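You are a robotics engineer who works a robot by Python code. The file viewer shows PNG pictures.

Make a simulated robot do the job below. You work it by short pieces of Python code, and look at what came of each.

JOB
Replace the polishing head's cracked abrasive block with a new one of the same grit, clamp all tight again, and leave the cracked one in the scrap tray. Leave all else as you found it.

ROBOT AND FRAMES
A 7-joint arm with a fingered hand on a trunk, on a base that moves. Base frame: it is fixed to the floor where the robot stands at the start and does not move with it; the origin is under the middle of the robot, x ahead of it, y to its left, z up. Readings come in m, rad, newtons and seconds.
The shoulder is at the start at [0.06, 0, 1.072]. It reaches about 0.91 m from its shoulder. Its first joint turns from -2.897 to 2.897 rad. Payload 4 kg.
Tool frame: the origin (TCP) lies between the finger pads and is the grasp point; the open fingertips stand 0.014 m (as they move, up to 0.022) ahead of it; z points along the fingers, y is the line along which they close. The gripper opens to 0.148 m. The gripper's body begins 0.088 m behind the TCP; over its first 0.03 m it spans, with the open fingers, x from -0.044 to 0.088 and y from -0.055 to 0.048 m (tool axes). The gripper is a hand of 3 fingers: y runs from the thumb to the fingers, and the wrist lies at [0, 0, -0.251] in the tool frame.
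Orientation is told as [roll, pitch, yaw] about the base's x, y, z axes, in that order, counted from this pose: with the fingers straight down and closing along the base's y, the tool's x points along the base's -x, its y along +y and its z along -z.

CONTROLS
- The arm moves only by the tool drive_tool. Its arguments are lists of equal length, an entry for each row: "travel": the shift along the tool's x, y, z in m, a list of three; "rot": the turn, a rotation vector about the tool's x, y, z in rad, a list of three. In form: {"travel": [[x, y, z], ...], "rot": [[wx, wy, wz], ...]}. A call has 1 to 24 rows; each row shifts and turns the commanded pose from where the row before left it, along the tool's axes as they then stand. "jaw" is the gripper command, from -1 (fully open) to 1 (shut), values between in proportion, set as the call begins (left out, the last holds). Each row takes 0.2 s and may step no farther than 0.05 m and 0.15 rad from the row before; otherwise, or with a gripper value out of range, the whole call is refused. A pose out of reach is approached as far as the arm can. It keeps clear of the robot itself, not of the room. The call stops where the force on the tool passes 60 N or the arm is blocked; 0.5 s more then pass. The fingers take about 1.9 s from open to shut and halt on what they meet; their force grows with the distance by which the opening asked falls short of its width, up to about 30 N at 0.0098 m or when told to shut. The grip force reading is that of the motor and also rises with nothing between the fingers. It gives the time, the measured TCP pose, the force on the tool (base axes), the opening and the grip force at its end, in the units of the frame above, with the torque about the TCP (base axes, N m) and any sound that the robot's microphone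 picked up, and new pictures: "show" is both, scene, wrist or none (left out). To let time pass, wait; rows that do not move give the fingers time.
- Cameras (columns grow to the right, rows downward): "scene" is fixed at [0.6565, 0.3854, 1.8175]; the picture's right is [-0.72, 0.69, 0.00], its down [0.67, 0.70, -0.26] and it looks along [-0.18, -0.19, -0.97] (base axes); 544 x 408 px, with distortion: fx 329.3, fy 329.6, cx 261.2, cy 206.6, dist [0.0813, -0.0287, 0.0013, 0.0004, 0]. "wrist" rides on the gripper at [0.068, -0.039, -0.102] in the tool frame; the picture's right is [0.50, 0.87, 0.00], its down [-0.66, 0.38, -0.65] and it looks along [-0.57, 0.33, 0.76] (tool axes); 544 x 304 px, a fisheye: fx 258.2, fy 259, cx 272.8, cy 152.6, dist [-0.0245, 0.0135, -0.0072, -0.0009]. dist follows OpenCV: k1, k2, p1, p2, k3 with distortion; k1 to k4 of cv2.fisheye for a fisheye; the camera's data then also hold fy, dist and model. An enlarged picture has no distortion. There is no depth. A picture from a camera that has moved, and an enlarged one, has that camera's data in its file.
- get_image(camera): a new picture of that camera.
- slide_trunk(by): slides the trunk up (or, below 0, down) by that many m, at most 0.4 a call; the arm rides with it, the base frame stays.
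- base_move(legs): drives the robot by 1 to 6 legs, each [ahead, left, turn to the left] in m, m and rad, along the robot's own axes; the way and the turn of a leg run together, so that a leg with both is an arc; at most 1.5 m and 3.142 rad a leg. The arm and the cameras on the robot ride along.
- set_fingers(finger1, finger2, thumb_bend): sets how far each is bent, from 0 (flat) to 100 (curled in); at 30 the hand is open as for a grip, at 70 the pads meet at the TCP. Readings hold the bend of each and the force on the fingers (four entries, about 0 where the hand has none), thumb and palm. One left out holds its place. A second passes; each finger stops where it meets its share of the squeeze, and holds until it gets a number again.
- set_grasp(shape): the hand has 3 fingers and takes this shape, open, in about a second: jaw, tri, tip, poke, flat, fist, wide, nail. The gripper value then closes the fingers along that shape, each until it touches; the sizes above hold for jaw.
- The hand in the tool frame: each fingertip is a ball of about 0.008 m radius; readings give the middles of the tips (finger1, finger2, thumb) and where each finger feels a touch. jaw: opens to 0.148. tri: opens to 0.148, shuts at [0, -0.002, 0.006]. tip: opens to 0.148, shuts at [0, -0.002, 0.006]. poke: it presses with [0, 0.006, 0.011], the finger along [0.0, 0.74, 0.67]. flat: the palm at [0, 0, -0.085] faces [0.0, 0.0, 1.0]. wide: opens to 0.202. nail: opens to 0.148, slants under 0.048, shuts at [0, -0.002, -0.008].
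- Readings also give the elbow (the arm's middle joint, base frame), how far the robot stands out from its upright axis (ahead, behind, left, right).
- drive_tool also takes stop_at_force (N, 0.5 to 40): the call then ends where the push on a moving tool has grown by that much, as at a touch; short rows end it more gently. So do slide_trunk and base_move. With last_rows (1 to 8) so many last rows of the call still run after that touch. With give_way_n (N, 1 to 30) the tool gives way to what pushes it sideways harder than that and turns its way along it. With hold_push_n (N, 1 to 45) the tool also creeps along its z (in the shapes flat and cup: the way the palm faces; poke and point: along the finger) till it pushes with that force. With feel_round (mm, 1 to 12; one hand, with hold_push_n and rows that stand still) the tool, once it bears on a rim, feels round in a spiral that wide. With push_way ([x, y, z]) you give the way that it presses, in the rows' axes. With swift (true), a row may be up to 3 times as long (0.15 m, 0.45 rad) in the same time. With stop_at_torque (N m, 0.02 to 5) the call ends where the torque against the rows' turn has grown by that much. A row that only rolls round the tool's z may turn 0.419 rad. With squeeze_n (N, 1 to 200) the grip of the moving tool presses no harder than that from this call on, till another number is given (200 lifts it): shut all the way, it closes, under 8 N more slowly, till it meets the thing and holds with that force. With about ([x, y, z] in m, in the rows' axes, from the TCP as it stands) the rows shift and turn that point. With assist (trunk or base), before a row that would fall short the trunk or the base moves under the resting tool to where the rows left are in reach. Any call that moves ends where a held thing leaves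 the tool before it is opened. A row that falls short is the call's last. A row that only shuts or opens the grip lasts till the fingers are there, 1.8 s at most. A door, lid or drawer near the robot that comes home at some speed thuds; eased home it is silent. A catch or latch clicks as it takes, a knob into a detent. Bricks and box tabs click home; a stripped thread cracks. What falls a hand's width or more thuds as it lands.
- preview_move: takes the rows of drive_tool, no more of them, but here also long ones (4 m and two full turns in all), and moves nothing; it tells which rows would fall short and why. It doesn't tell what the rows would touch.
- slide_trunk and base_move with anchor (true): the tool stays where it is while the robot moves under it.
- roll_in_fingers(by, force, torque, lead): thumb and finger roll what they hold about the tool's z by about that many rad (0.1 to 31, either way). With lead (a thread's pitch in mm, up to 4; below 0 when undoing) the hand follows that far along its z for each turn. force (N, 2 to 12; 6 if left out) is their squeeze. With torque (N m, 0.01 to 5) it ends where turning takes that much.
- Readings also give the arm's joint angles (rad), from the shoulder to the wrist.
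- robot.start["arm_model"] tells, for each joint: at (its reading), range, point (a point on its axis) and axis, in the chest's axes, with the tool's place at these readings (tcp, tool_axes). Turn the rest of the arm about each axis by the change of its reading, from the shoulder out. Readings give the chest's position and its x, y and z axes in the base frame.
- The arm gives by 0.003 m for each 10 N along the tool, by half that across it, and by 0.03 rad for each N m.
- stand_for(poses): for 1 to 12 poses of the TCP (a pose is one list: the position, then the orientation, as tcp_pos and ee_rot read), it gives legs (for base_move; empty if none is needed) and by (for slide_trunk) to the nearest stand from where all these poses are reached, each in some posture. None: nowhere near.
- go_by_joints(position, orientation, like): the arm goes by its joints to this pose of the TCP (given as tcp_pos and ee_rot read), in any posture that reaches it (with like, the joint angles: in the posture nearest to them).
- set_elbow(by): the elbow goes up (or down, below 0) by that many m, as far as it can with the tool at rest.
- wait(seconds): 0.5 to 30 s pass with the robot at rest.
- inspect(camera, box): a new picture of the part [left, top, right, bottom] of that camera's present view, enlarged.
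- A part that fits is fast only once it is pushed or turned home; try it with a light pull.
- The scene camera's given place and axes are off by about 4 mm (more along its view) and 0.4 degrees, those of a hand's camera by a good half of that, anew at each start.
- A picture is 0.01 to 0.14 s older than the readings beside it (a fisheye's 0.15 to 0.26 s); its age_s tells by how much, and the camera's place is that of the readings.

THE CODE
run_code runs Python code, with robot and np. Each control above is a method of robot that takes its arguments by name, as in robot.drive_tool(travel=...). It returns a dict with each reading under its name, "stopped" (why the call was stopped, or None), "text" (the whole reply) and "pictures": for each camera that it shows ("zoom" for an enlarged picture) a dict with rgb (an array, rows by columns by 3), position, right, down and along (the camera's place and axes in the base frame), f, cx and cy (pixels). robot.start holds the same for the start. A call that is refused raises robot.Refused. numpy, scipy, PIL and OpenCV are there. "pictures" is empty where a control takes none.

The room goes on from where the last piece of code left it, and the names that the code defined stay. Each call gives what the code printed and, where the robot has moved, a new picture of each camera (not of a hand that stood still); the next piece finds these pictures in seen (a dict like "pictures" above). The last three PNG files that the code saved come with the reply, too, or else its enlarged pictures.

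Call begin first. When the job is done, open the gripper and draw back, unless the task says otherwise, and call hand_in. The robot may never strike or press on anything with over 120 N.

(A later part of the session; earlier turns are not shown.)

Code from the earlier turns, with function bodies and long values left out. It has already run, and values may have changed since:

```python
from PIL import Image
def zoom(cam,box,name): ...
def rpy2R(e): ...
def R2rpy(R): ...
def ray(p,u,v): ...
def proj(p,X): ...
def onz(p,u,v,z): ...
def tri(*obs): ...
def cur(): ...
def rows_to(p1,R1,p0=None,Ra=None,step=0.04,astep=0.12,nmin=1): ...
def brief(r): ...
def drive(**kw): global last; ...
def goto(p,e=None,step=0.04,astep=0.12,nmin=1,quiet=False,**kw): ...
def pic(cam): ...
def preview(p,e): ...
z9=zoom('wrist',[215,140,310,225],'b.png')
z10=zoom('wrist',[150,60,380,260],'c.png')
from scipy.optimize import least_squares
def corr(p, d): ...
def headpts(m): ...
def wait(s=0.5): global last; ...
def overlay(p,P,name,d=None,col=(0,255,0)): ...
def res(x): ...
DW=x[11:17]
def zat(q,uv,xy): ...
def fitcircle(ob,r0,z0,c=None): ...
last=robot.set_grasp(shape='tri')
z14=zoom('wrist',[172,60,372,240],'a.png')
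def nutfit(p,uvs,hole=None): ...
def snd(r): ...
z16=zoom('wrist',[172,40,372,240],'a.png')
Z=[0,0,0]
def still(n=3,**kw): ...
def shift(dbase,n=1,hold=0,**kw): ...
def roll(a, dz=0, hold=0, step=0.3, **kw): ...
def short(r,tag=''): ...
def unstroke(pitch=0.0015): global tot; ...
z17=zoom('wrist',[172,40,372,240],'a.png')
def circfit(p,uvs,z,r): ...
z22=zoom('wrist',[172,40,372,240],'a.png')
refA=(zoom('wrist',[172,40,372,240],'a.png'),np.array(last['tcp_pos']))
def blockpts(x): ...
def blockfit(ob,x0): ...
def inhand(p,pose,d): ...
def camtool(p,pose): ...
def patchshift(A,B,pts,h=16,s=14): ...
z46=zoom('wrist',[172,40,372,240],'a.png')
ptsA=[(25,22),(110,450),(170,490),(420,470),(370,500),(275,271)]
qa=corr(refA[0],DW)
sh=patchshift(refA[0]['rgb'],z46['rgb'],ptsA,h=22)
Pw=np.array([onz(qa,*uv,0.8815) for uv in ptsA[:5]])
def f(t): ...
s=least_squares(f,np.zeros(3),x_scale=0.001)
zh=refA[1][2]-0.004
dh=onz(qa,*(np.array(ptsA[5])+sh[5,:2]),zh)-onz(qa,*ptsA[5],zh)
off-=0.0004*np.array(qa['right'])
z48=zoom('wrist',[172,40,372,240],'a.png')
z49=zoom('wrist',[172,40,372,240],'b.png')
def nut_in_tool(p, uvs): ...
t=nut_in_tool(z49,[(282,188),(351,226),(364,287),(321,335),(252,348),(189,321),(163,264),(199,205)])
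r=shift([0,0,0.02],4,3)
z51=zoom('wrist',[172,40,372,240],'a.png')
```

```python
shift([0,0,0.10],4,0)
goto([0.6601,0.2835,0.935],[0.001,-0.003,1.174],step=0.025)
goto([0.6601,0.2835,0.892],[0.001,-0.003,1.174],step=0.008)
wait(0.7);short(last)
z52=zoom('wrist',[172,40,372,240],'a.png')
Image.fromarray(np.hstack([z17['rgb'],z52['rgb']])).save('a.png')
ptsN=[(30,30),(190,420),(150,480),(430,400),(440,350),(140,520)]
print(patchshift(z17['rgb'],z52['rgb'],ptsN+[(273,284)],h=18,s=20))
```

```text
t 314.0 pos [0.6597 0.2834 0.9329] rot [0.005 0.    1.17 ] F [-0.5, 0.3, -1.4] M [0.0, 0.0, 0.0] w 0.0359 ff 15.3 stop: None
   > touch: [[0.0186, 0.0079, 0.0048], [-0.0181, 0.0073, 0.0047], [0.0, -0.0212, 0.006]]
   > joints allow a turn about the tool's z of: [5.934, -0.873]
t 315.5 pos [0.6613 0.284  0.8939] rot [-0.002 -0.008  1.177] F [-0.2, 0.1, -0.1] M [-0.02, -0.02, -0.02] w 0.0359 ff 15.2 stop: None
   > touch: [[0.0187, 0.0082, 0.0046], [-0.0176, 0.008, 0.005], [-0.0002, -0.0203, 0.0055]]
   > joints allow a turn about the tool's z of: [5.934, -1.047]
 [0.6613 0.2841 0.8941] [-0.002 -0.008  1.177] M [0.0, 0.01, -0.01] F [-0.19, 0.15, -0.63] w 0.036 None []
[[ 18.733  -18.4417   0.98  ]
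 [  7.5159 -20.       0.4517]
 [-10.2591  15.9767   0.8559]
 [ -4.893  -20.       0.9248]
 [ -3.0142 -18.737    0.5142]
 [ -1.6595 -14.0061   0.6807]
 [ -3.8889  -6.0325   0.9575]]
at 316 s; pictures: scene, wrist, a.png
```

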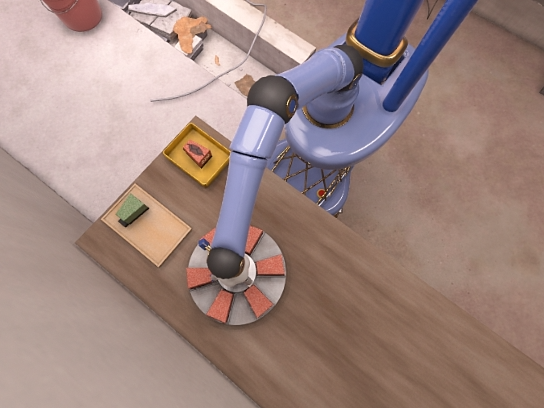

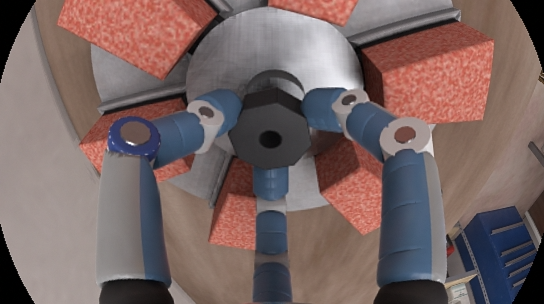

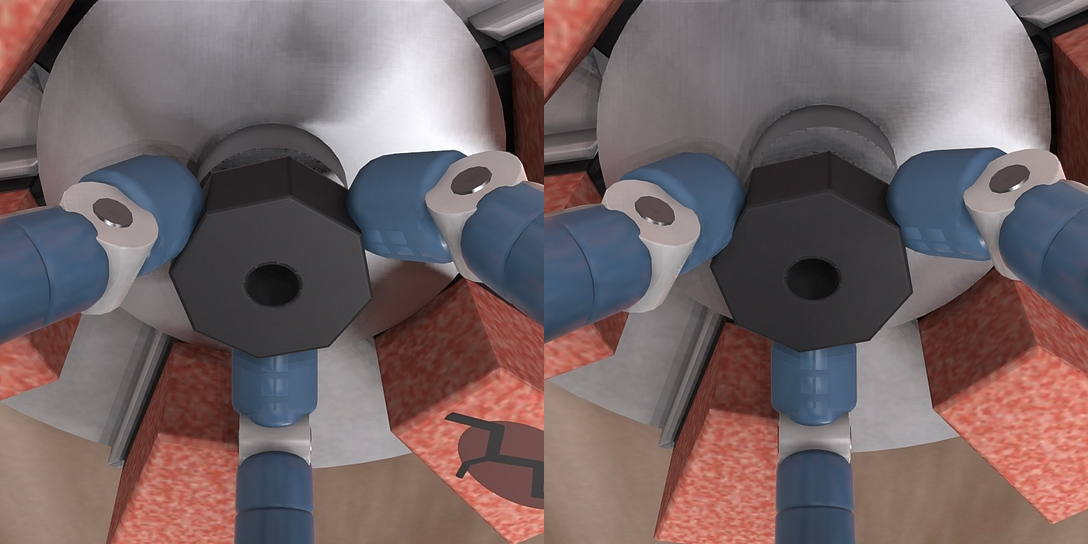

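```python
r=shift([-0.0012,0,-0.006],3,2,stop_at_force=3);short(r)
wait(0.7);short(last)
z53=zoom('wrist',[172,40,372,240],'a.png')
Image.fromarray(np.hstack([z17['rgb'],z53['rgb']])).save('a.png')
ptsN=[(22,25),(160,445),(220,460),(130,520),(20,410),(525,70),(273,284)]
sh=patchshift(z17['rgb'],z53['rgb'],ptsN,h=18,s=20);print(sh)
```

```text
[0.659  0.2844 0.8876] [-0.002 -0.008  1.177] M [0.03, 0.03, -0.01] F [-0.06, -0.05, -0.15] w 0.036 None []
 [0.6591 0.2844 0.8877] [-0.002 -0.008  1.177] M [-0.01, 0.0, -0.02] F [0.3, -0.19, -0.35] w 0.036 None []
[[-0.9118 -8.3135  0.9945]
 [-1.0408 -6.3577  0.9913]
 [-3.9134 -6.087   0.8378]
 [-0.8576 -6.2554  0.9883]
 [-1.3333 -7.0007  0.9357]
 [ 0.1475 -5.2719  0.994 ]
 [-3.8748 -6.0248  0.9647]]
at 318 s; pictures: scene, wrist, a.png
```

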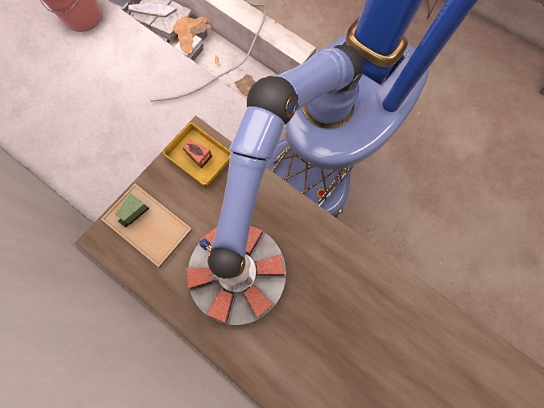

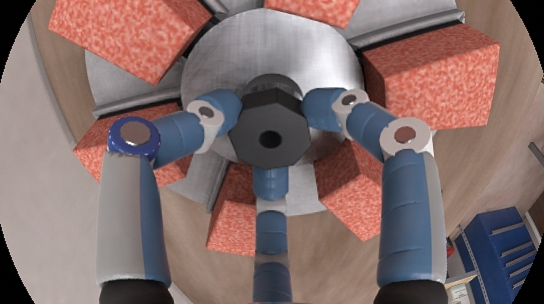

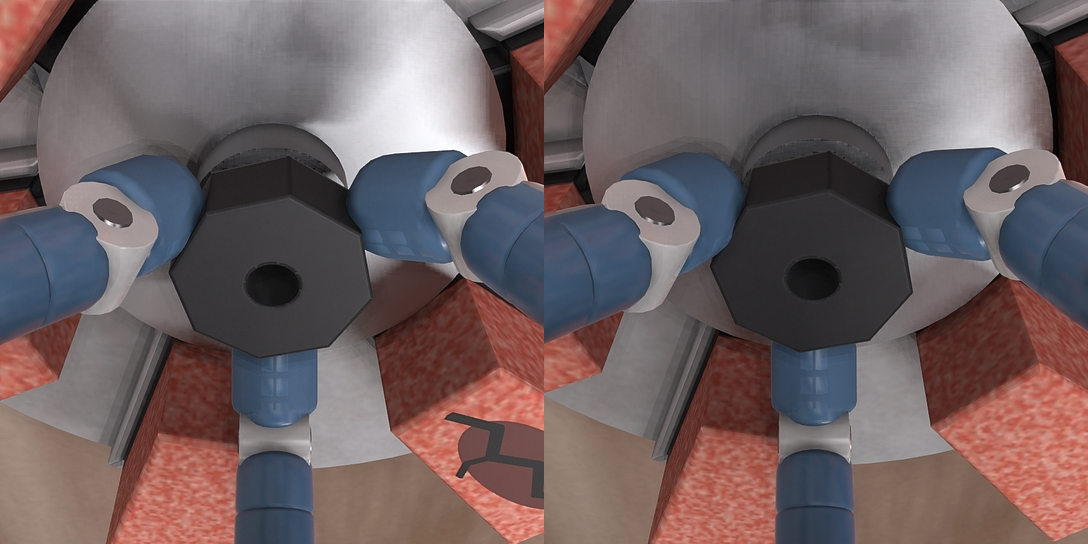

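```python
shift(0.0006*np.array(z53['right'])+np.array([0,0.0002,0]),1,1)
r=shift([0,0,-0.008],8,0,stop_at_force=3);short(r)
r=still(4,hold_push_n=4);short(r)
r=roll(0.3,hold=2,step=0.15,hold_push_n=4);short(r,'back')
ton=-0.3
for i in range(4):
    a=(np.pi+0.3)/4
    r=roll(-a,hold=3,step=0.2,hold_push_n=4,stop_at_torque=0.25);short(r,'on');ton+=a
    if r['stopped']: break
wait(0.6)
z54=zoom('wrist',[172,40,372,240],'a.png')
```

```text
[0.6581 0.2857 0.8838] [-0.004 -0.008  1.177] M [-0.04, -0.03, 0.02] F [1.8, 2.1, -1.3] w 0.0356 stopped in row 5: the force on the tool changed by as much as was asked; the commanded pose now lies on the row's line, as far along as the tool got []
 [0.6581 0.2857 0.8835] [-0.006 -0.01   1.179] M [-0.02, -0.05, 0.01] F [1.89, 1.91, 2.82] w 0.0357 None []
back [0.6603 0.2809 0.8835] [-0.009 -0.003  1.463] M [0.04, 0.03, -0.31] F [2.33, -4.03, 2.92] w 0.0347 None []
on [0.6585 0.2815 0.8838] [ 0.001 -0.008  0.62 ] M [0.04, 0.02, 0.0] F [1.57, -6.01, 3.45] w 0.0345 None []
on [0.6574 0.2813 0.8837] [ 0.011 -0.005 -0.245] M [0.05, 0.0, 0.04] F [-4.32, -3.99, 3.41] w 0.0351 None []
on [0.657  0.2841 0.8832] [ 0.008  0.006 -1.105] M [-0.05, -0.01, 0.01] F [-4.94, 0.53, 3.1] w 0.0343 None []
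on [0.6575 0.2868 0.8829] [ 0.004  0.006 -1.963] M [0.01, -0.07, 0.05] F [-0.79, 6.2, 3.38] w 0.0351 None []
at 331 s; pictures: scene, wrist, a.png
```

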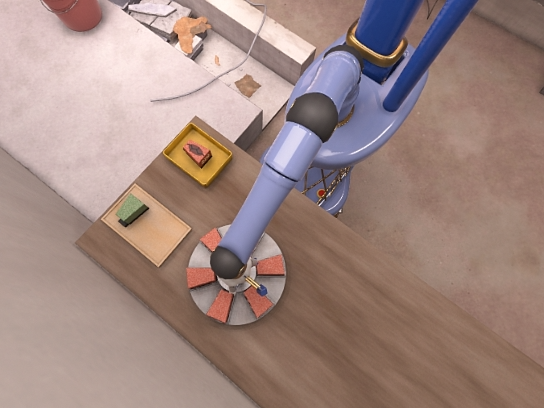

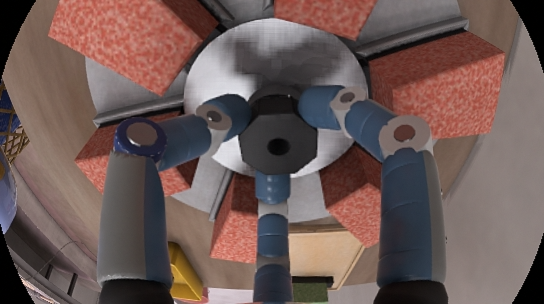

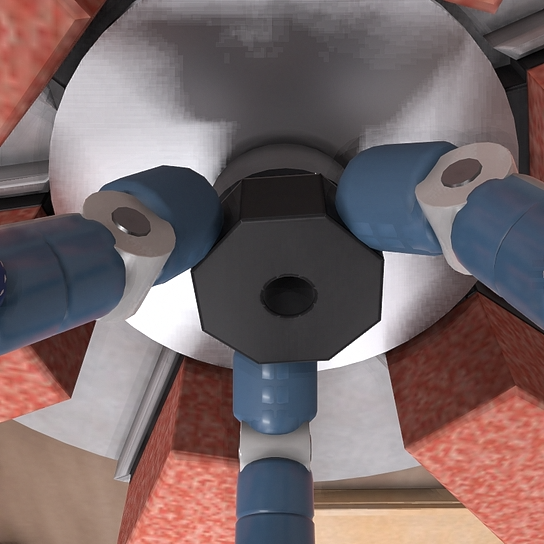

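```python
r=shift([0,0,0.003],2,4);short(r,'pull')
r=shift([0,0,-0.002],2,3);short(r,'back')
print(nut_in_tool(z54,[(243,219),(327,217),(383,257),(380,318),(330,360),(257,362),(203,331),(192,270)]))
print(nutfit(z54,[(243,219),(327,217),(383,257),(380,318),(330,360),(257,362),(203,331),(192,270)]))
```

```text
pull [0.6577 0.2867 0.8832] [ 0.001  0.01  -1.961] M [0.02, -0.05, 0.06] F [-1.63, 6.38, 0.2] w 0.0353 None []
back [0.6576 0.2867 0.8832] [ 0.002  0.012 -1.961] M [-0.02, 0.01, 0.08] F [-0.67, 5.56, 2.39] w 0.0345 None []
(array([-0.0018,  0.0045, -0.0004]), np.float64(33.37505776951669), np.float64(2.7447748262396203))
(array([0.6606, 0.2838, 0.8817]), np.float64(34.0177911905719), np.float64(2.7510533212934547))
at 334 s; pictures: scene, wrist
```

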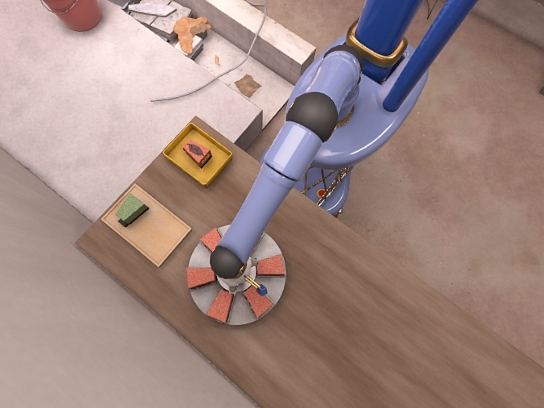

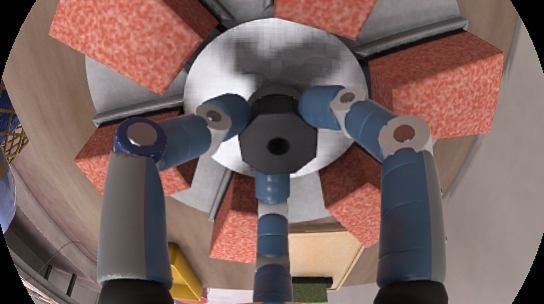

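```python
r=shift([0,0,0.006],3,4);short(r,'pull')
r=shift([0,0,-0.004],2,3);short(r,'back')
```

```text
pull [0.6582 0.2866 0.8854] [-0.002  0.008 -1.96 ] M [0.1, 0.02, 0.06] F [-0.28, 4.87, -9.3] w 0.034 None []
back [0.6574 0.287  0.8834] [-0.001  0.01  -1.962] M [0.07, 0.05, 0.04] F [-1.45, 4.19, -1.49] w 0.0342 None []
at 337 s; pictures: scene, wrist
```

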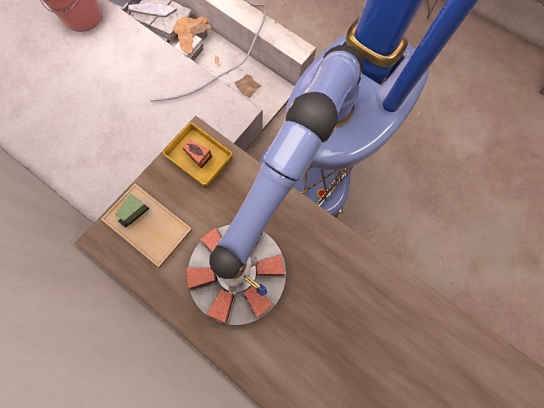

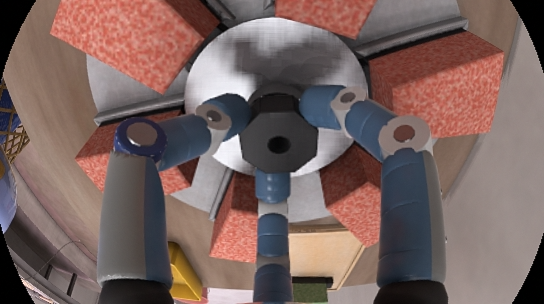

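```python
still(5,jaw=0.25);short(last)
goto([0.6604,0.2841,0.882],[0,0,-1.96],quiet=True,nmin=2)
roll(0.986+1.96,step=0.4,hold=2)
wait(0.7);short(last)
z55=zoom('wrist',[172,40,372,240],'a.png')
```

```text
[0.658  0.287  0.8837] [-0.001  0.01  -1.962] M [-0.02, 0.0, 0.01] F [-0.26, 0.12, 0.19] w 0.0554 None []
 [0.6599 0.2814 0.8827] [-0.004  0.001  0.98 ] M [0.02, 0.04, -0.01] F [-0.28, -0.29, 0.22] w 0.0554 None []
at 343 s; pictures: scene, wrist, a.png
```

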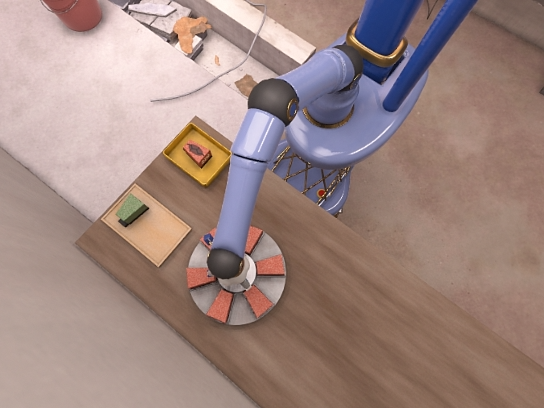

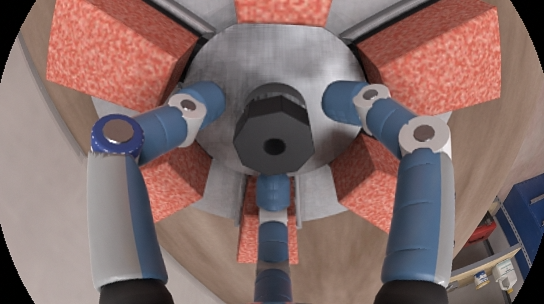

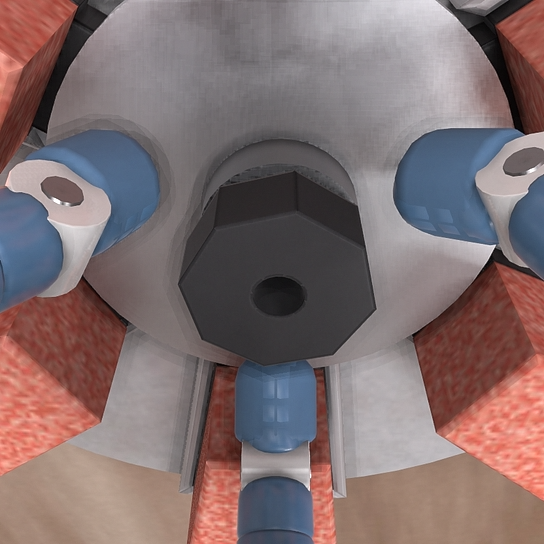

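```python
uv=[(297,210),(364,246),(376,307),(334,355),(260,364),(199,338),(179,284),(215,225)]
t=nut_in_tool(z55,uv);print(t,nutfit(z55,uv))
drive(travel=[[t[0][0],t[0][1],0.002],Z],rot=[Z,Z]);short(last)
ton=np.pi
def onstroke(first=False,tq=0.25):
    global ton
    if not first:
        still(4,jaw=0.3)
        roll(np.pi,step=0.4,hold=1)
    r=still(5,jaw=1,squeeze_n=15);short(r,'grip');y0=r['ee_rot'][2]
    r=roll(-np.pi,-0.00075,hold=3,step=0.16,stop_at_torque=tq)
    ton+=(y0-r['ee_rot'][2])%(2*np.pi);short(r,'on %.2f'%(ton/2/np.pi))
    return r['stopped']
for i in range(3):
    if onstroke(i==0): break
wait(0.6)
z56=zoom('wrist',[172,40,372,240],'a.png')
```

```text
(array([-0.0024,  0.0021, -0.0012]), np.float64(24.294994220097426), np.float64(2.7569722809791415)) (array([0.6605, 0.2839, 0.884 ]), np.float64(31.974281267052902), np.float64(2.7926410688305054))
 [0.6584 0.284  0.8798] [-0.004  0.001  0.98 ] M [-0.03, -0.01, 0.01] F [-0.5, 0.4, 0.5] w 0.0554 None []
grip [0.6597 0.284  0.8787] [-0.004  0.001  0.98 ] M [0.0, 0.0, -0.01] F [0.19, -0.02, -0.06] w 0.0365 None []
on 1.00 [0.661  0.2842 0.8782] [ 0.007 -0.004 -2.16 ] M [0.05, 0.01, 0.05] F [3.81, -0.63, -0.01] w 0.0368 None []
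grip [0.6607 0.2845 0.879 ] [-0.006 -0.004  0.978] M [-0.02, 0.02, 0.01] F [-0.59, 0.37, 0.0] w 0.0366 None []
on 1.50 [0.659  0.2827 0.8784] [ 0.001 -0.007 -2.163] M [0.0, 0.01, 0.03] F [1.7, -2.27, 0.08] w 0.036 None []
grip [0.6603 0.2845 0.8807] [-0.005  0.004  0.987] M [0.01, 0.01, 0.03] F [-0.81, -0.15, 0.03] w 0.0375 None []
on 2.00 [0.6617 0.2832 0.8791] [ 0.009 -0.004 -2.162] M [0.03, 0.01, 0.02] F [2.1, -1.25, -0.16] w 0.0362 None []
at 372 s; pictures: scene, wrist, a.png
```

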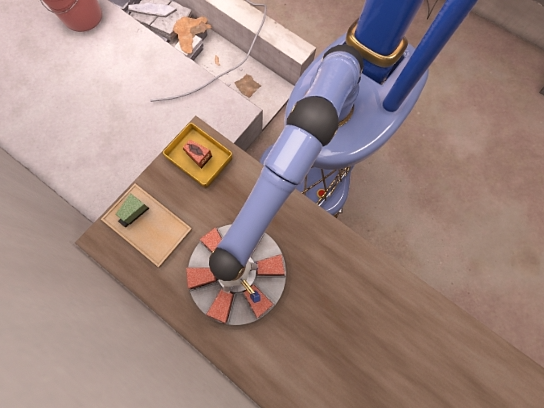

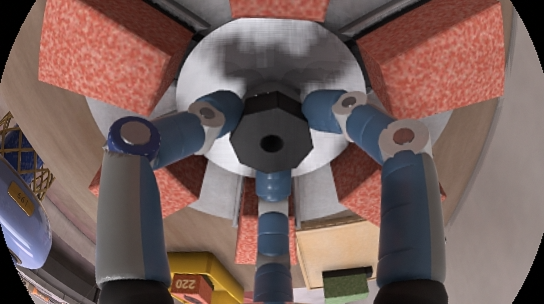

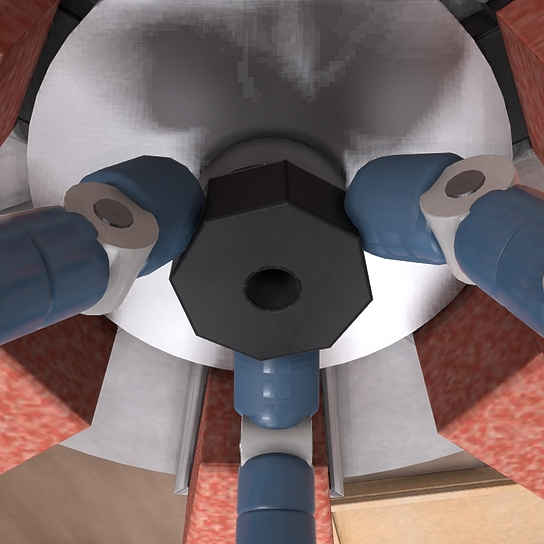

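```python
for i in range(6):
    if onstroke(): break
wait(0.6);short(last)
z56=zoom('wrist',[172,40,372,240],'a.png')
```

```text
grip [0.6617 0.2842 0.8803] [-0.005 -0.001  0.983] M [-0.03, 0.04, 0.01] F [-0.17, 0.12, 0.04] w 0.0374 None []
on 2.50 [0.6615 0.283  0.8793] [ 0.003 -0.003 -2.165] M [0.03, -0.03, 0.06] F [2.98, 0.08, -0.04] w 0.037 None []
grip [0.6603 0.2857 0.8796] [-0.01   0.004  0.986] M [-0.02, -0.03, 0.01] F [-0.53, 0.25, 0.08] w 0.0375 None []
on 3.00 [0.6612 0.2829 0.8797] [ 0.003  0.    -2.162] M [0.01, 0.03, 0.02] F [3.29, -0.29, -0.08] w 0.0373 None []
grip [0.6603 0.2851 0.8799] [-0.003 -0.002  0.982] M [0.0, -0.02, -0.02] F [0.22, -0.01, 0.07] w 0.0375 None []
on 3.50 [0.6633 0.283  0.8777] [ 0.003 -0.005 -2.164] M [0.02, 0.0, 0.08] F [1.59, -2.25, -0.09] w 0.0367 None []
grip [0.6598 0.284  0.8804] [-0.005  0.003  0.985] M [-0.06, 0.0, -0.05] F [-0.28, 0.02, 0.17] w 0.037 None []
on 4.00 [0.6616 0.2841 0.8791] [ 0.004 -0.004 -2.161] M [0.03, 0.0, 0.19] F [2.56, -2.73, 0.25] w 0.0367 None []
grip [0.6596 0.2843 0.8792] [-0.008  0.004  0.985] M [0.02, 0.0, 0.05] F [-0.32, 0.13, -0.01] w 0.0374 None []
on 4.08 [0.6606 0.2854 0.8794] [-0.009  0.002  0.509] M [0.02, -0.01, 0.22] F [0.6, 1.5, 0.1] w 0.0363 stopped in row 4: the torque grew by the amount asked; the commanded pose is now the measured one []
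 [0.6606 0.2853 0.8795] [-0.007  0.002  0.509] M [0.03, -0.02, 0.21] F [0.18, 1.31, -0.08] w 0.0363 None []
at 424 s; pictures: scene, wrist, a.png
```

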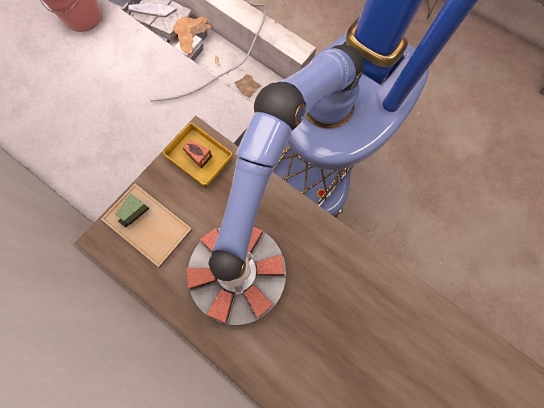

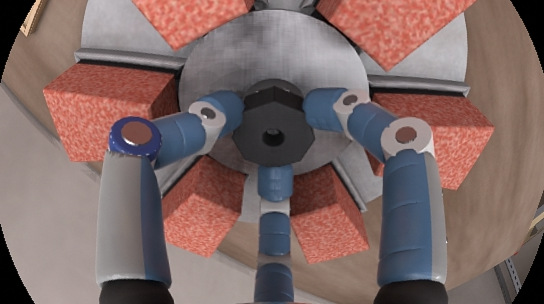

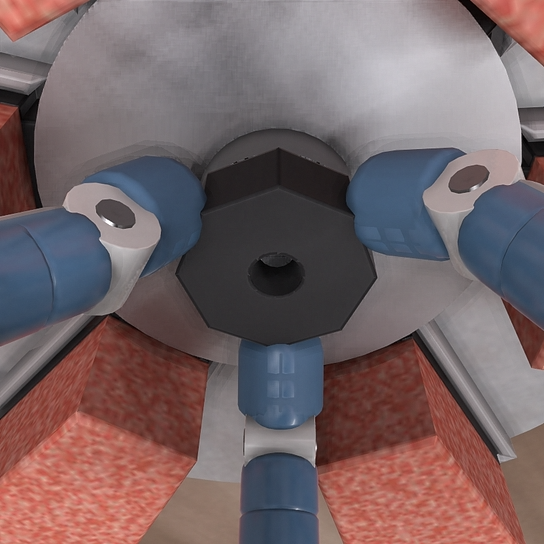

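```python
uv=[(279,188),(352,214),(376,275),(343,330),(276,346),(210,328),(176,271),(203,212)]
print(nut_in_tool(z56,uv),nutfit(z56,uv))
still(5,jaw=0.3);short(last);wait(0.6)
z57=zoom('wrist',[172,40,372,240],'a.png')
```

```text
(array([-0.0003,  0.0006,  0.0025]), np.float64(15.648532861339522), np.float64(2.5461737611566377)) (array([0.661 , 0.2846, 0.8754]), np.float64(13.610580765319213), np.float64(2.326956447264365))
 [0.6607 0.2854 0.8795] [-0.006  0.001  0.503] M [0.0, -0.04, 0.01] F [0.1, 0.48, -0.09] w 0.0512 None []
at 427 s; pictures: scene, wrist, a.png
```

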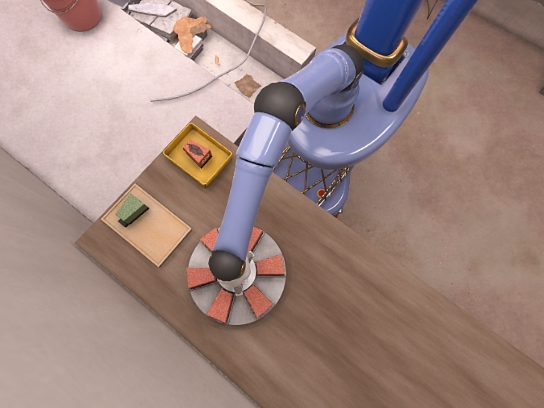

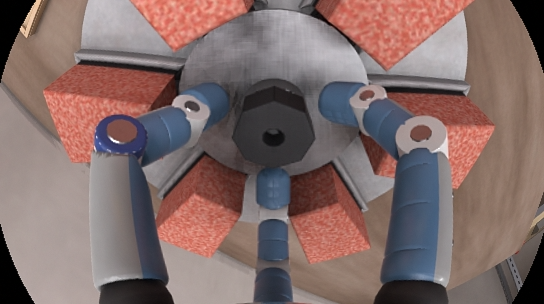

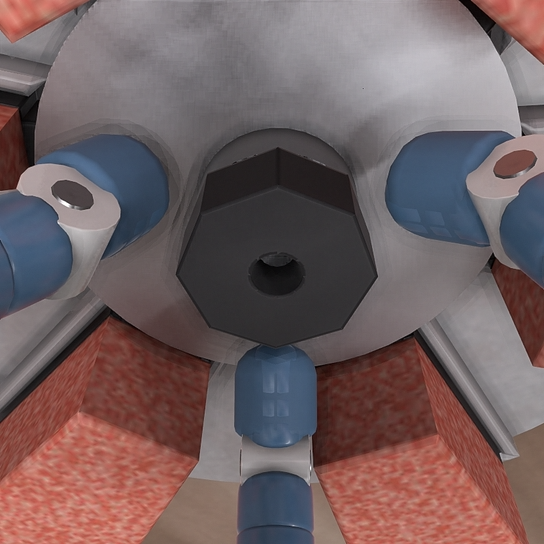

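```python
drive(travel=[[-0.0002,0.0005,0.0025],[0,0,0.002],Z],rot=[[0,0,-0.065],[0,0,-0.062],Z]);short(last)
r=still(5,jaw=1,squeeze_n=30);wait(0.5);short(last);print(last['finger forces'],last.get('touch'))
za_=zoom('wrist',[222,90,322,190],'a.png')
for i in range(8):
    r=drive(travel=[Z]*4,rot=[[0,0,0.03]]*2+[Z]*2)
    print(i,r['ee_rot'],r['moment'],r['contact_force'],r['width'],r['finger forces'],r['stopped'],snd(r))
    if abs(r['moment'][2])>0.6 or snd(r): break
wait(0.6);short(last)
zb_=zoom('wrist',[222,90,322,190],'b.png')
Image.fromarray(np.hstack([za_['rgb'],zb_['rgb']])).save('a.png')
```

```text
[0.662  0.2848 0.8758] [-0.009  0.005  0.631] M [-0.01, 0.01, -0.03] F [0.4, 0.3, 0.0] w 0.0512 None []
 [0.661  0.2853 0.8747] [-0.007  0.003  0.63 ] M [-0.03, 0.03, 0.03] F [-0.07, -0.39, 0.23] w 0.0358 None []
[18.4, 17.8, 0.1, 0.0, 20.0, 0.0] [[0.0197, 0.0098, 0.0053], [-0.0163, 0.0088, 0.0048], [-0.0004, -0.019, 0.0053]]
0 [-0.01, 0.005, 0.573] [-0.05, -0.02, 0.15] [1.9, 0.8, -0.2] 0.0357 [26.0, 24.3, 0.1, 0.0, 29.5, 0.0] None []
1 [-0.012, 0.004, 0.519] [-0.04, 0.01, 0.34] [2.3, 1.5, -0.6] 0.036 [27.5, 25.8, 0.0, 0.0, 31.5, 0.0] None []
2 [-0.009, 0.0, 0.461] [-0.05, 0.02, 0.33] [1.7, 1.3, 0.1] 0.0356 [25.5, 28.9, 0.0, 0.1, 30.9, 0.1] None []
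3 [-0.013, 0.002, 0.402] [-0.03, 0.03, 0.51] [0.2, 0.1, -0.6] 0.0356 [25.7, 28.5, 0.1, 0.1, 32.3, 0.0] None []
4 [-0.009, 0.002, 0.341] [-0.09, 0.0, 0.36] [-1.2, -0.4, -0.8] 0.0357 [24.0, 28.6, 0.0, 0.0, 32.2, 0.0] None []
5 [-0.012, 0.0, 0.285] [-0.07, 0.01, 0.38] [-0.3, 0.0, 0.7] 0.0359 [23.5, 29.2, 0.0, 0.1, 32.8, 0.1] None []
6 [-0.01, -0.001, 0.223] [-0.04, 0.0, 0.43] [1.7, 1.2, 0.5] 0.0359 [23.0, 30.6, 0.1, 0.1, 32.0, 0.0] None []
7 [-0.015, -0.001, 0.163] [-0.01, 0.01, 0.49] [1.0, 3.0, -0.1] 0.0359 [23.4, 30.6, 0.1, 0.0, 32.1, 0.0] None []
 [0.6606 0.2852 0.8745] [-0.015  0.     0.161] M [0.03, -0.06, 0.38] F [1.26, 2.47, 0.21] w 0.0359 None []
at 439 s; pictures: scene, wrist, b.png, a.png
```

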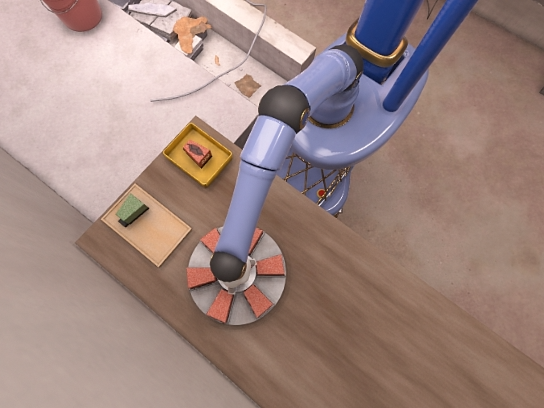

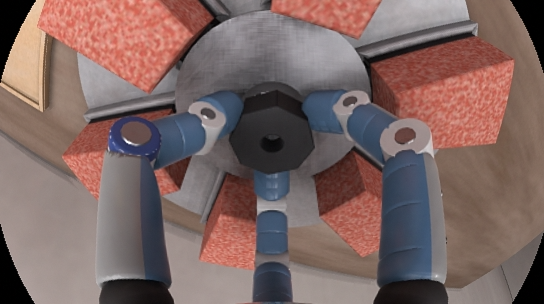

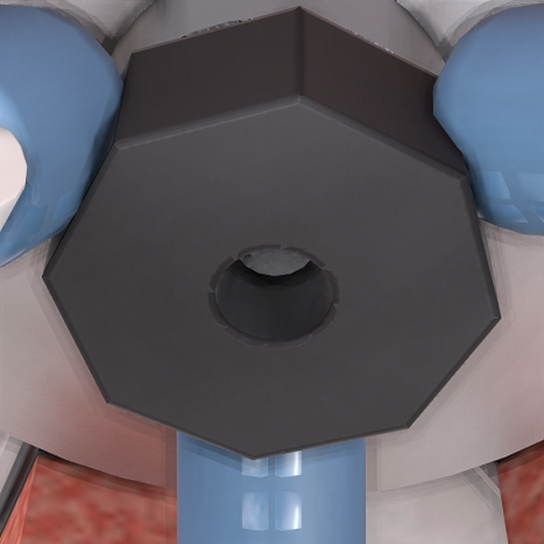

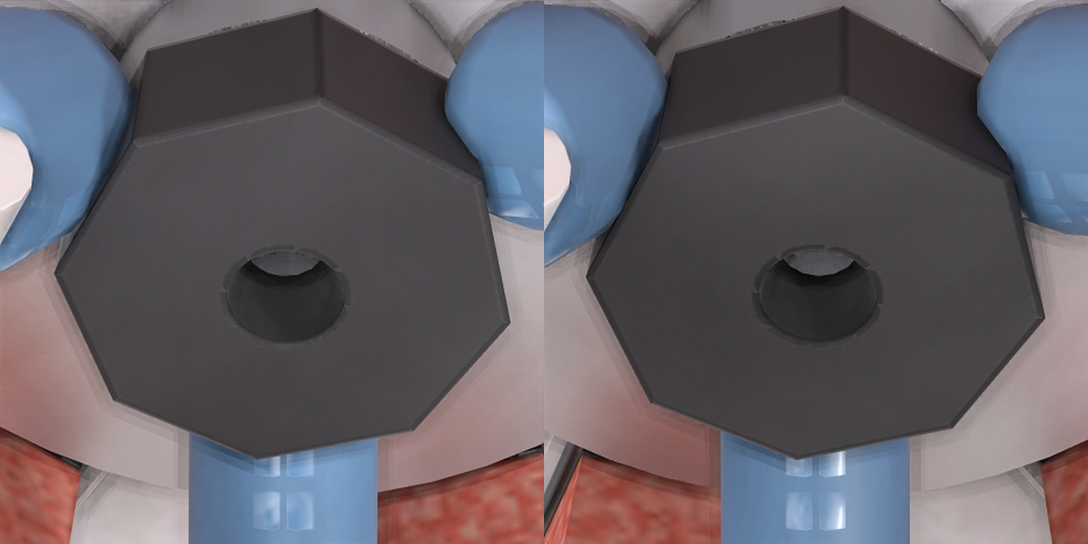

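```python
still(5,jaw=0.3);short(last)
shift([0,0,0.003],1,0)
roll(-1.956-last['ee_rot'][2],step=0.35,hold=1)
goto([0.6626,0.2848,0.8772],[-0.004,0.003,-1.956],nmin=2)
wait(0.7)
z58=zoom('wrist',[172,60,372,240],'a.png')
Image.fromarray(np.hstack([z14['rgb'],z58['rgb']])).save('a.png')
shift([0,0,0.04],4,0);shift([0,0,0.05],2,0)
goto([0.4988,0.363,0.9789],[0.007,0.004,-0.902],jaw=-1)
wait(0.7)
z59=zoom('wrist',[215,140,310,225],'b.png')
Image.fromarray(np.hstack([z9['rgb'],z59['rgb']])).save('b.png')
z60=zoom('wrist',[150,60,380,260],'c.png')
Image.fromarray(np.hstack([z10['rgb'],z60['rgb']])).save('c.png')
```

```text
[0.6605 0.2835 0.8742] [-0.013 -0.001  0.148] M [0.0, -0.01, -0.03] F [0.27, 0.68, -0.38] w 0.0525 None []
t 444.3 pos [0.6639 0.2855 0.879 ] rot [-0.003  0.001 -1.948] F [0.1, 0.7, -0.7] M [-0.02, 0.02, 0.04] w 0.0525 ff 0.1 stop: None
   > joints allow a turn about the tool's z of: [2.793, -4.014]
t 449.3 pos [0.5017 0.3655 0.977 ] rot [ 0.003  0.001 -0.904] F [0.5, -0.1, -0.3] M [-0.03, 0.03, -0.02] w 0.1471 ff 0.0 stop: None
   > joints allow a turn about the tool's z of: [3.84, -3.665]
at 450 s; pictures: scene, wrist, a.png, b.png, c.png
```

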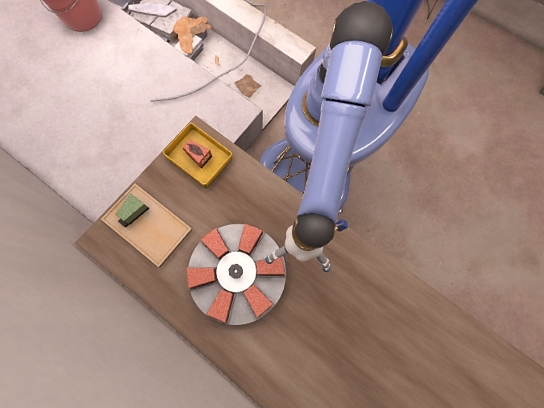

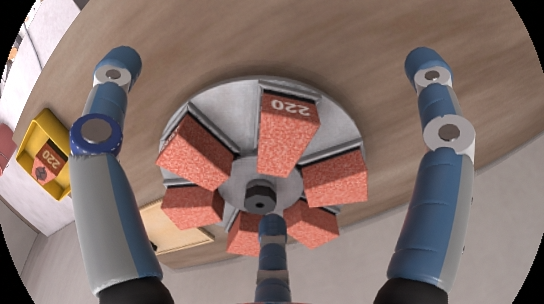

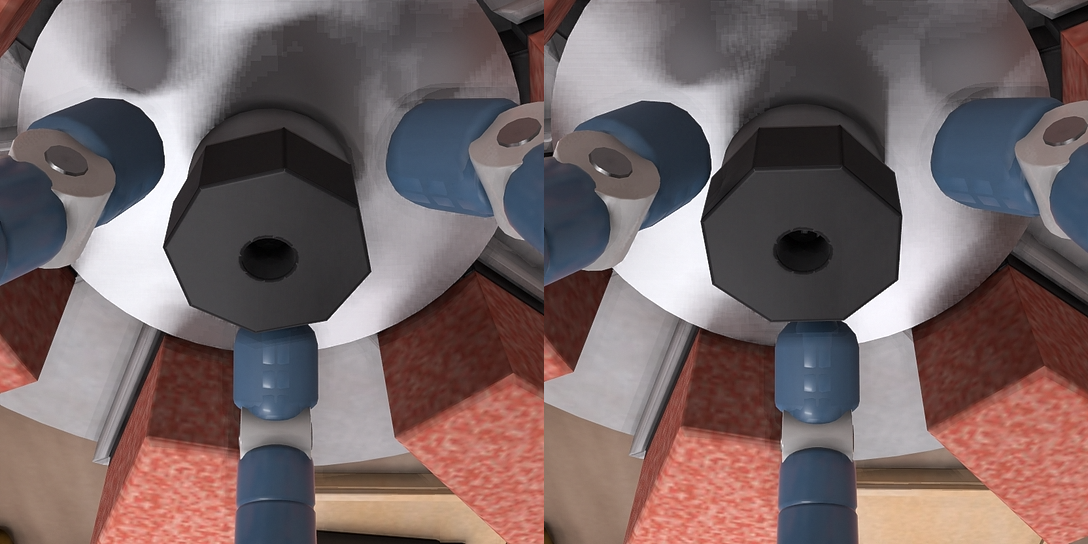

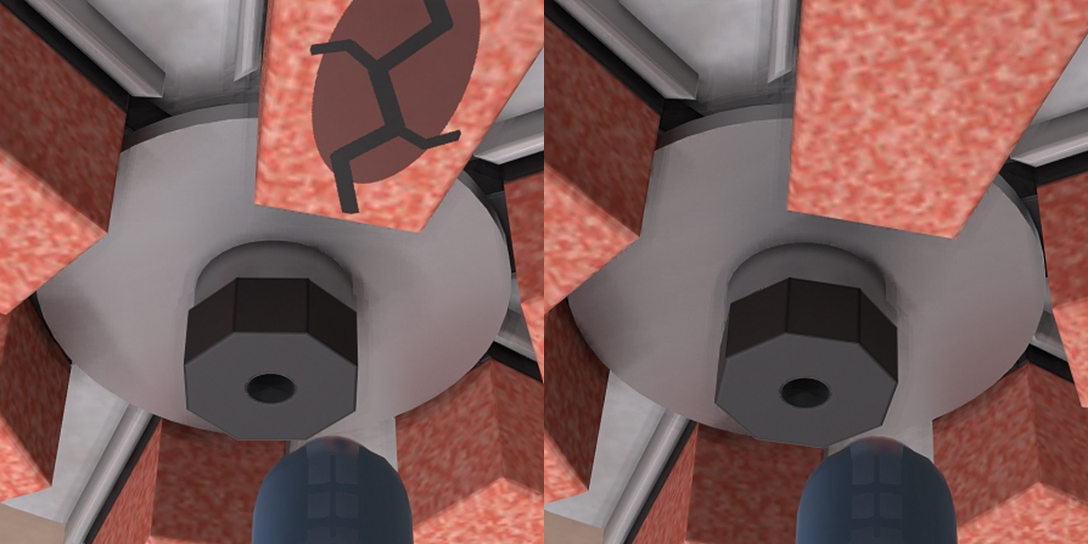

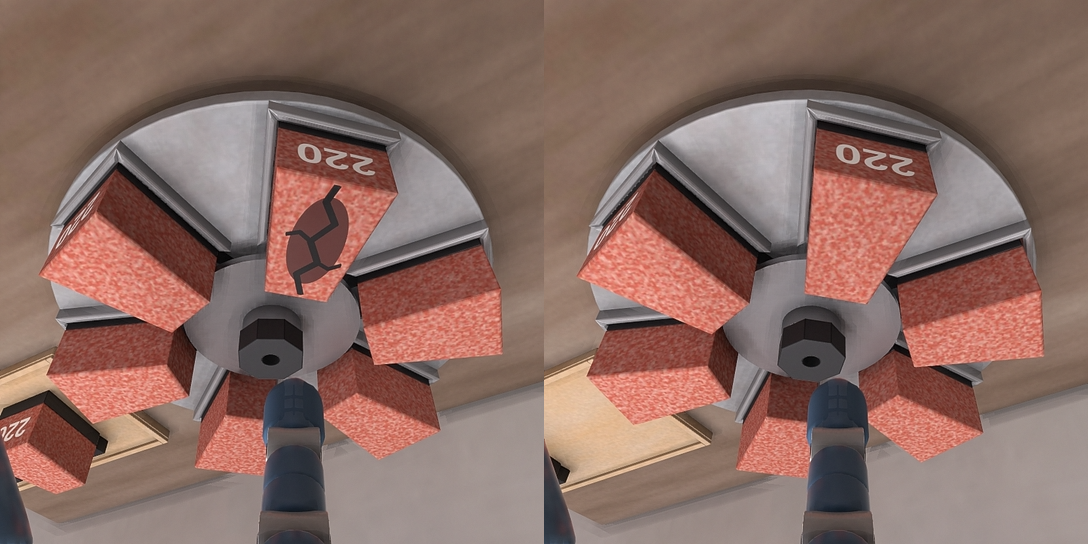

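```python
goto([0.6605,0.2842,0.93],[0,0,0.96],jaw=0.3,quiet=True)
goto([0.6605,0.2842,0.89],[0,0,0.96],step=0.012,quiet=True)
r=shift([0,0,0.8745-last['tcp_pos'][2]],5,2,stop_at_force=3);short(r)
wait(0.7)
z61=zoom('wrist',[172,40,372,240],'a.png')
```

```text
[0.6601 0.2844 0.8743] [-0.004  0.001  0.963] M [0.01, 0.01, 0.03] F [0.36, -0.22, 0.23] w 0.0516 None []
at 457 s; pictures: scene, wrist, a.png
```

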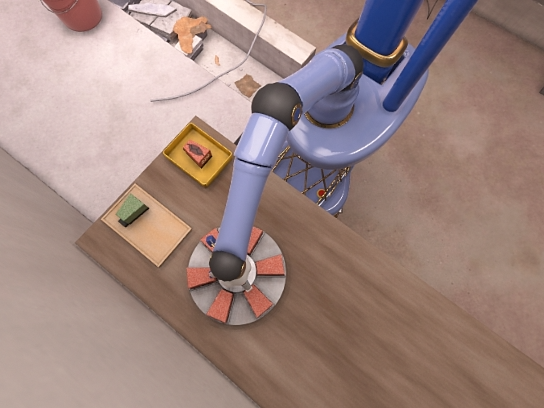

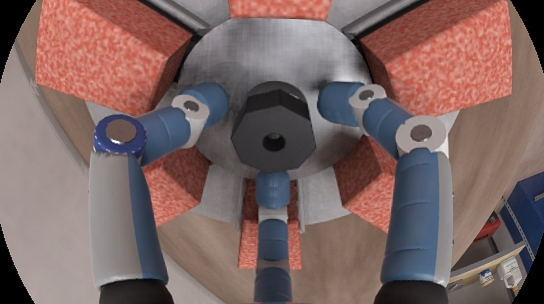

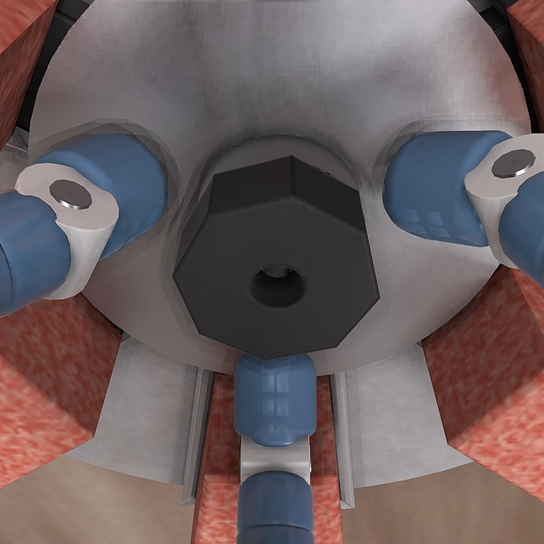

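```python
r=still(6,jaw=1,squeeze_n=30);wait(1.0);short(last);print(last['finger forces'],last.get('touch'))
za_=zoom('wrist',[222,90,322,190],'a.png')
for i in range(10):
    r=drive(travel=[Z]*4,rot=[[0,0,0.03]]*2+[Z]*2)
    print(i,r['ee_rot'],r['moment'],r['contact_force'],r['width'],r['finger forces'],r['stopped'],snd(r))
    if abs(r['moment'][2])>0.8 or snd(r): break
wait(0.6);short(last)
zb_=zoom('wrist',[222,90,322,190],'a.png')
Image.fromarray(np.hstack([za_['rgb'],zb_['rgb']])).save('a.png')
```

```text
[0.6607 0.2867 0.8729] [-0.004  0.001  0.963] M [0.04, 0.03, -0.03] F [0.08, -0.28, 0.14] w 0.036 None []
[25.2, 24.8, 0.0, 0.0, 28.5, 0.1] [[0.02, 0.0099, 0.0048], [-0.0175, 0.0087, 0.0054], [0.0003, -0.0203, 0.0057]]
0 [-0.004, 0.003, 0.904] [-0.01, 0.03, 0.19] [0.1, 1.2, -1.1] 0.036 [27.1, 25.5, 0.1, 0.0, 30.8, 0.0] None []
1 [-0.001, 0.004, 0.853] [0.01, 0.0, 0.38] [0.1, 3.6, -2.5] 0.036 [28.4, 25.7, 0.0, 0.0, 31.2, 0.0] None []
2 [-0.005, 0.002, 0.793] [-0.01, 0.03, 0.43] [-1.3, 2.2, -4.8] 0.036 [27.3, 26.6, 0.0, 0.0, 30.9, 0.0] None []
3 [-0.003, -0.003, 0.736] [-0.01, -0.01, 0.47] [1.6, 3.4, -4.6] 0.0358 [24.4, 27.6, 0.0, 0.0, 32.0, 0.0] None []
4 [-0.002, 0.001, 0.673] [-0.03, 0.0, 0.46] [-2.5, 1.6, -2.7] 0.036 [24.5, 28.8, 0.0, 0.0, 30.6, 0.0] None []
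5 [-0.002, 0.003, 0.614] [0.03, 0.02, 0.52] [2.2, 1.7, -2.3] 0.036 [22.6, 29.3, 0.1, 0.0, 31.6, 0.1] None []
6 [-0.004, 0.001, 0.558] [0.0, -0.05, 0.57] [0.8, 2.0, -2.7] 0.036 [22.3, 29.2, 0.0, 0.0, 32.2, 0.0] None []
7 [-0.002, 0.003, 0.501] [0.04, -0.06, 0.65] [1.2, 2.1, -2.7] 0.036 [22.3, 29.9, 0.0, 0.0, 32.1, 0.1] None []
8 [-0.002, 0.004, 0.44] [0.02, -0.02, 0.61] [-1.3, 0.0, -3.4] 0.036 [22.6, 28.7, 0.0, 0.1, 32.5, 0.1] None []
9 [-0.002, 0.002, 0.381] [0.01, -0.02, 0.8] [1.2, 2.0, -2.9] 0.036 [22.5, 29.1, 0.0, 0.0, 32.2, 0.1] None []
 [0.6606 0.2866 0.8735] [-0.002  0.002  0.381] M [0.02, -0.08, 0.7] F [0.99, 2.36, -2.89] w 0.036 None []
at 473 s; pictures: scene, wrist, a.png
```

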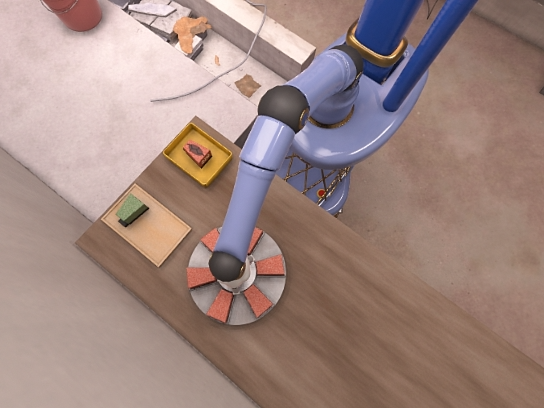

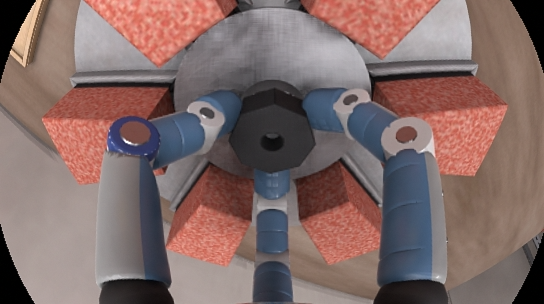

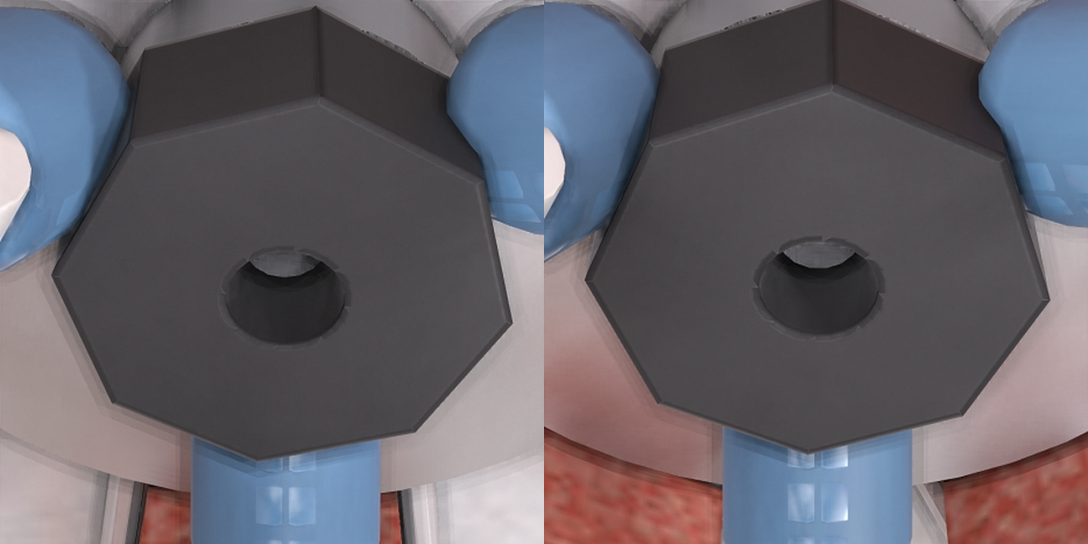

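```python
for i in range(7):
    r=drive(travel=[Z]*4,rot=[[0,0,-0.02]]*2+[Z]*2)
    print(i,r['ee_rot'],r['moment'],r['contact_force'],r['width'],r['finger forces'],r['stopped'],snd(r))
    if r['moment'][2]<-0.25 or snd(r): break
wait(0.6);short(last)
zc_=zoom('wrist',[222,90,322,190],'a.png')
Image.fromarray(np.hstack([zb_['rgb'],zc_['rgb']])).save('a.png')
```

```text
0 [-0.003, 0.0, 0.417] [0.0, -0.04, 0.55] [-0.1, 1.6, -3.4] 0.0361 [21.1, 29.3, 0.0, 0.0, 31.9, 0.0] None []
1 [-0.002, 0.002, 0.455] [0.05, -0.04, 0.37] [-3.5, 1.3, -1.5] 0.0363 [21.4, 28.7, 0.0, 0.0, 31.0, 0.0] None []
2 [-0.005, -0.001, 0.487] [0.07, -0.02, 0.29] [-2.8, 2.8, -2.6] 0.0363 [21.2, 29.6, 0.0, 0.0, 31.0, 0.1] None []
3 [-0.002, 0.001, 0.525] [-0.01, -0.02, 0.11] [-4.3, 1.8, -2.0] 0.0364 [21.5, 28.1, 0.0, 0.0, 30.8, 0.0] None []
4 [-0.002, 0.002, 0.556] [0.09, -0.03, -0.07] [-5.1, 2.2, -2.5] 0.036 [23.2, 27.8, 0.0, 0.0, 31.7, 0.0] None []
5 [0.0, 0.006, 0.587] [0.04, -0.05, -0.34] [-6.1, 0.3, -2.8] 0.036 [25.3, 25.9, 0.0, 0.0, 32.5, 0.1] None []
 [0.6602 0.286  0.8752] [-0.002  0.003  0.584] M [0.06, 0.01, -0.49] F [-5.81, 1.17, -2.37] w 0.036 None []
at 480 s; pictures: scene, wrist, a.png
```

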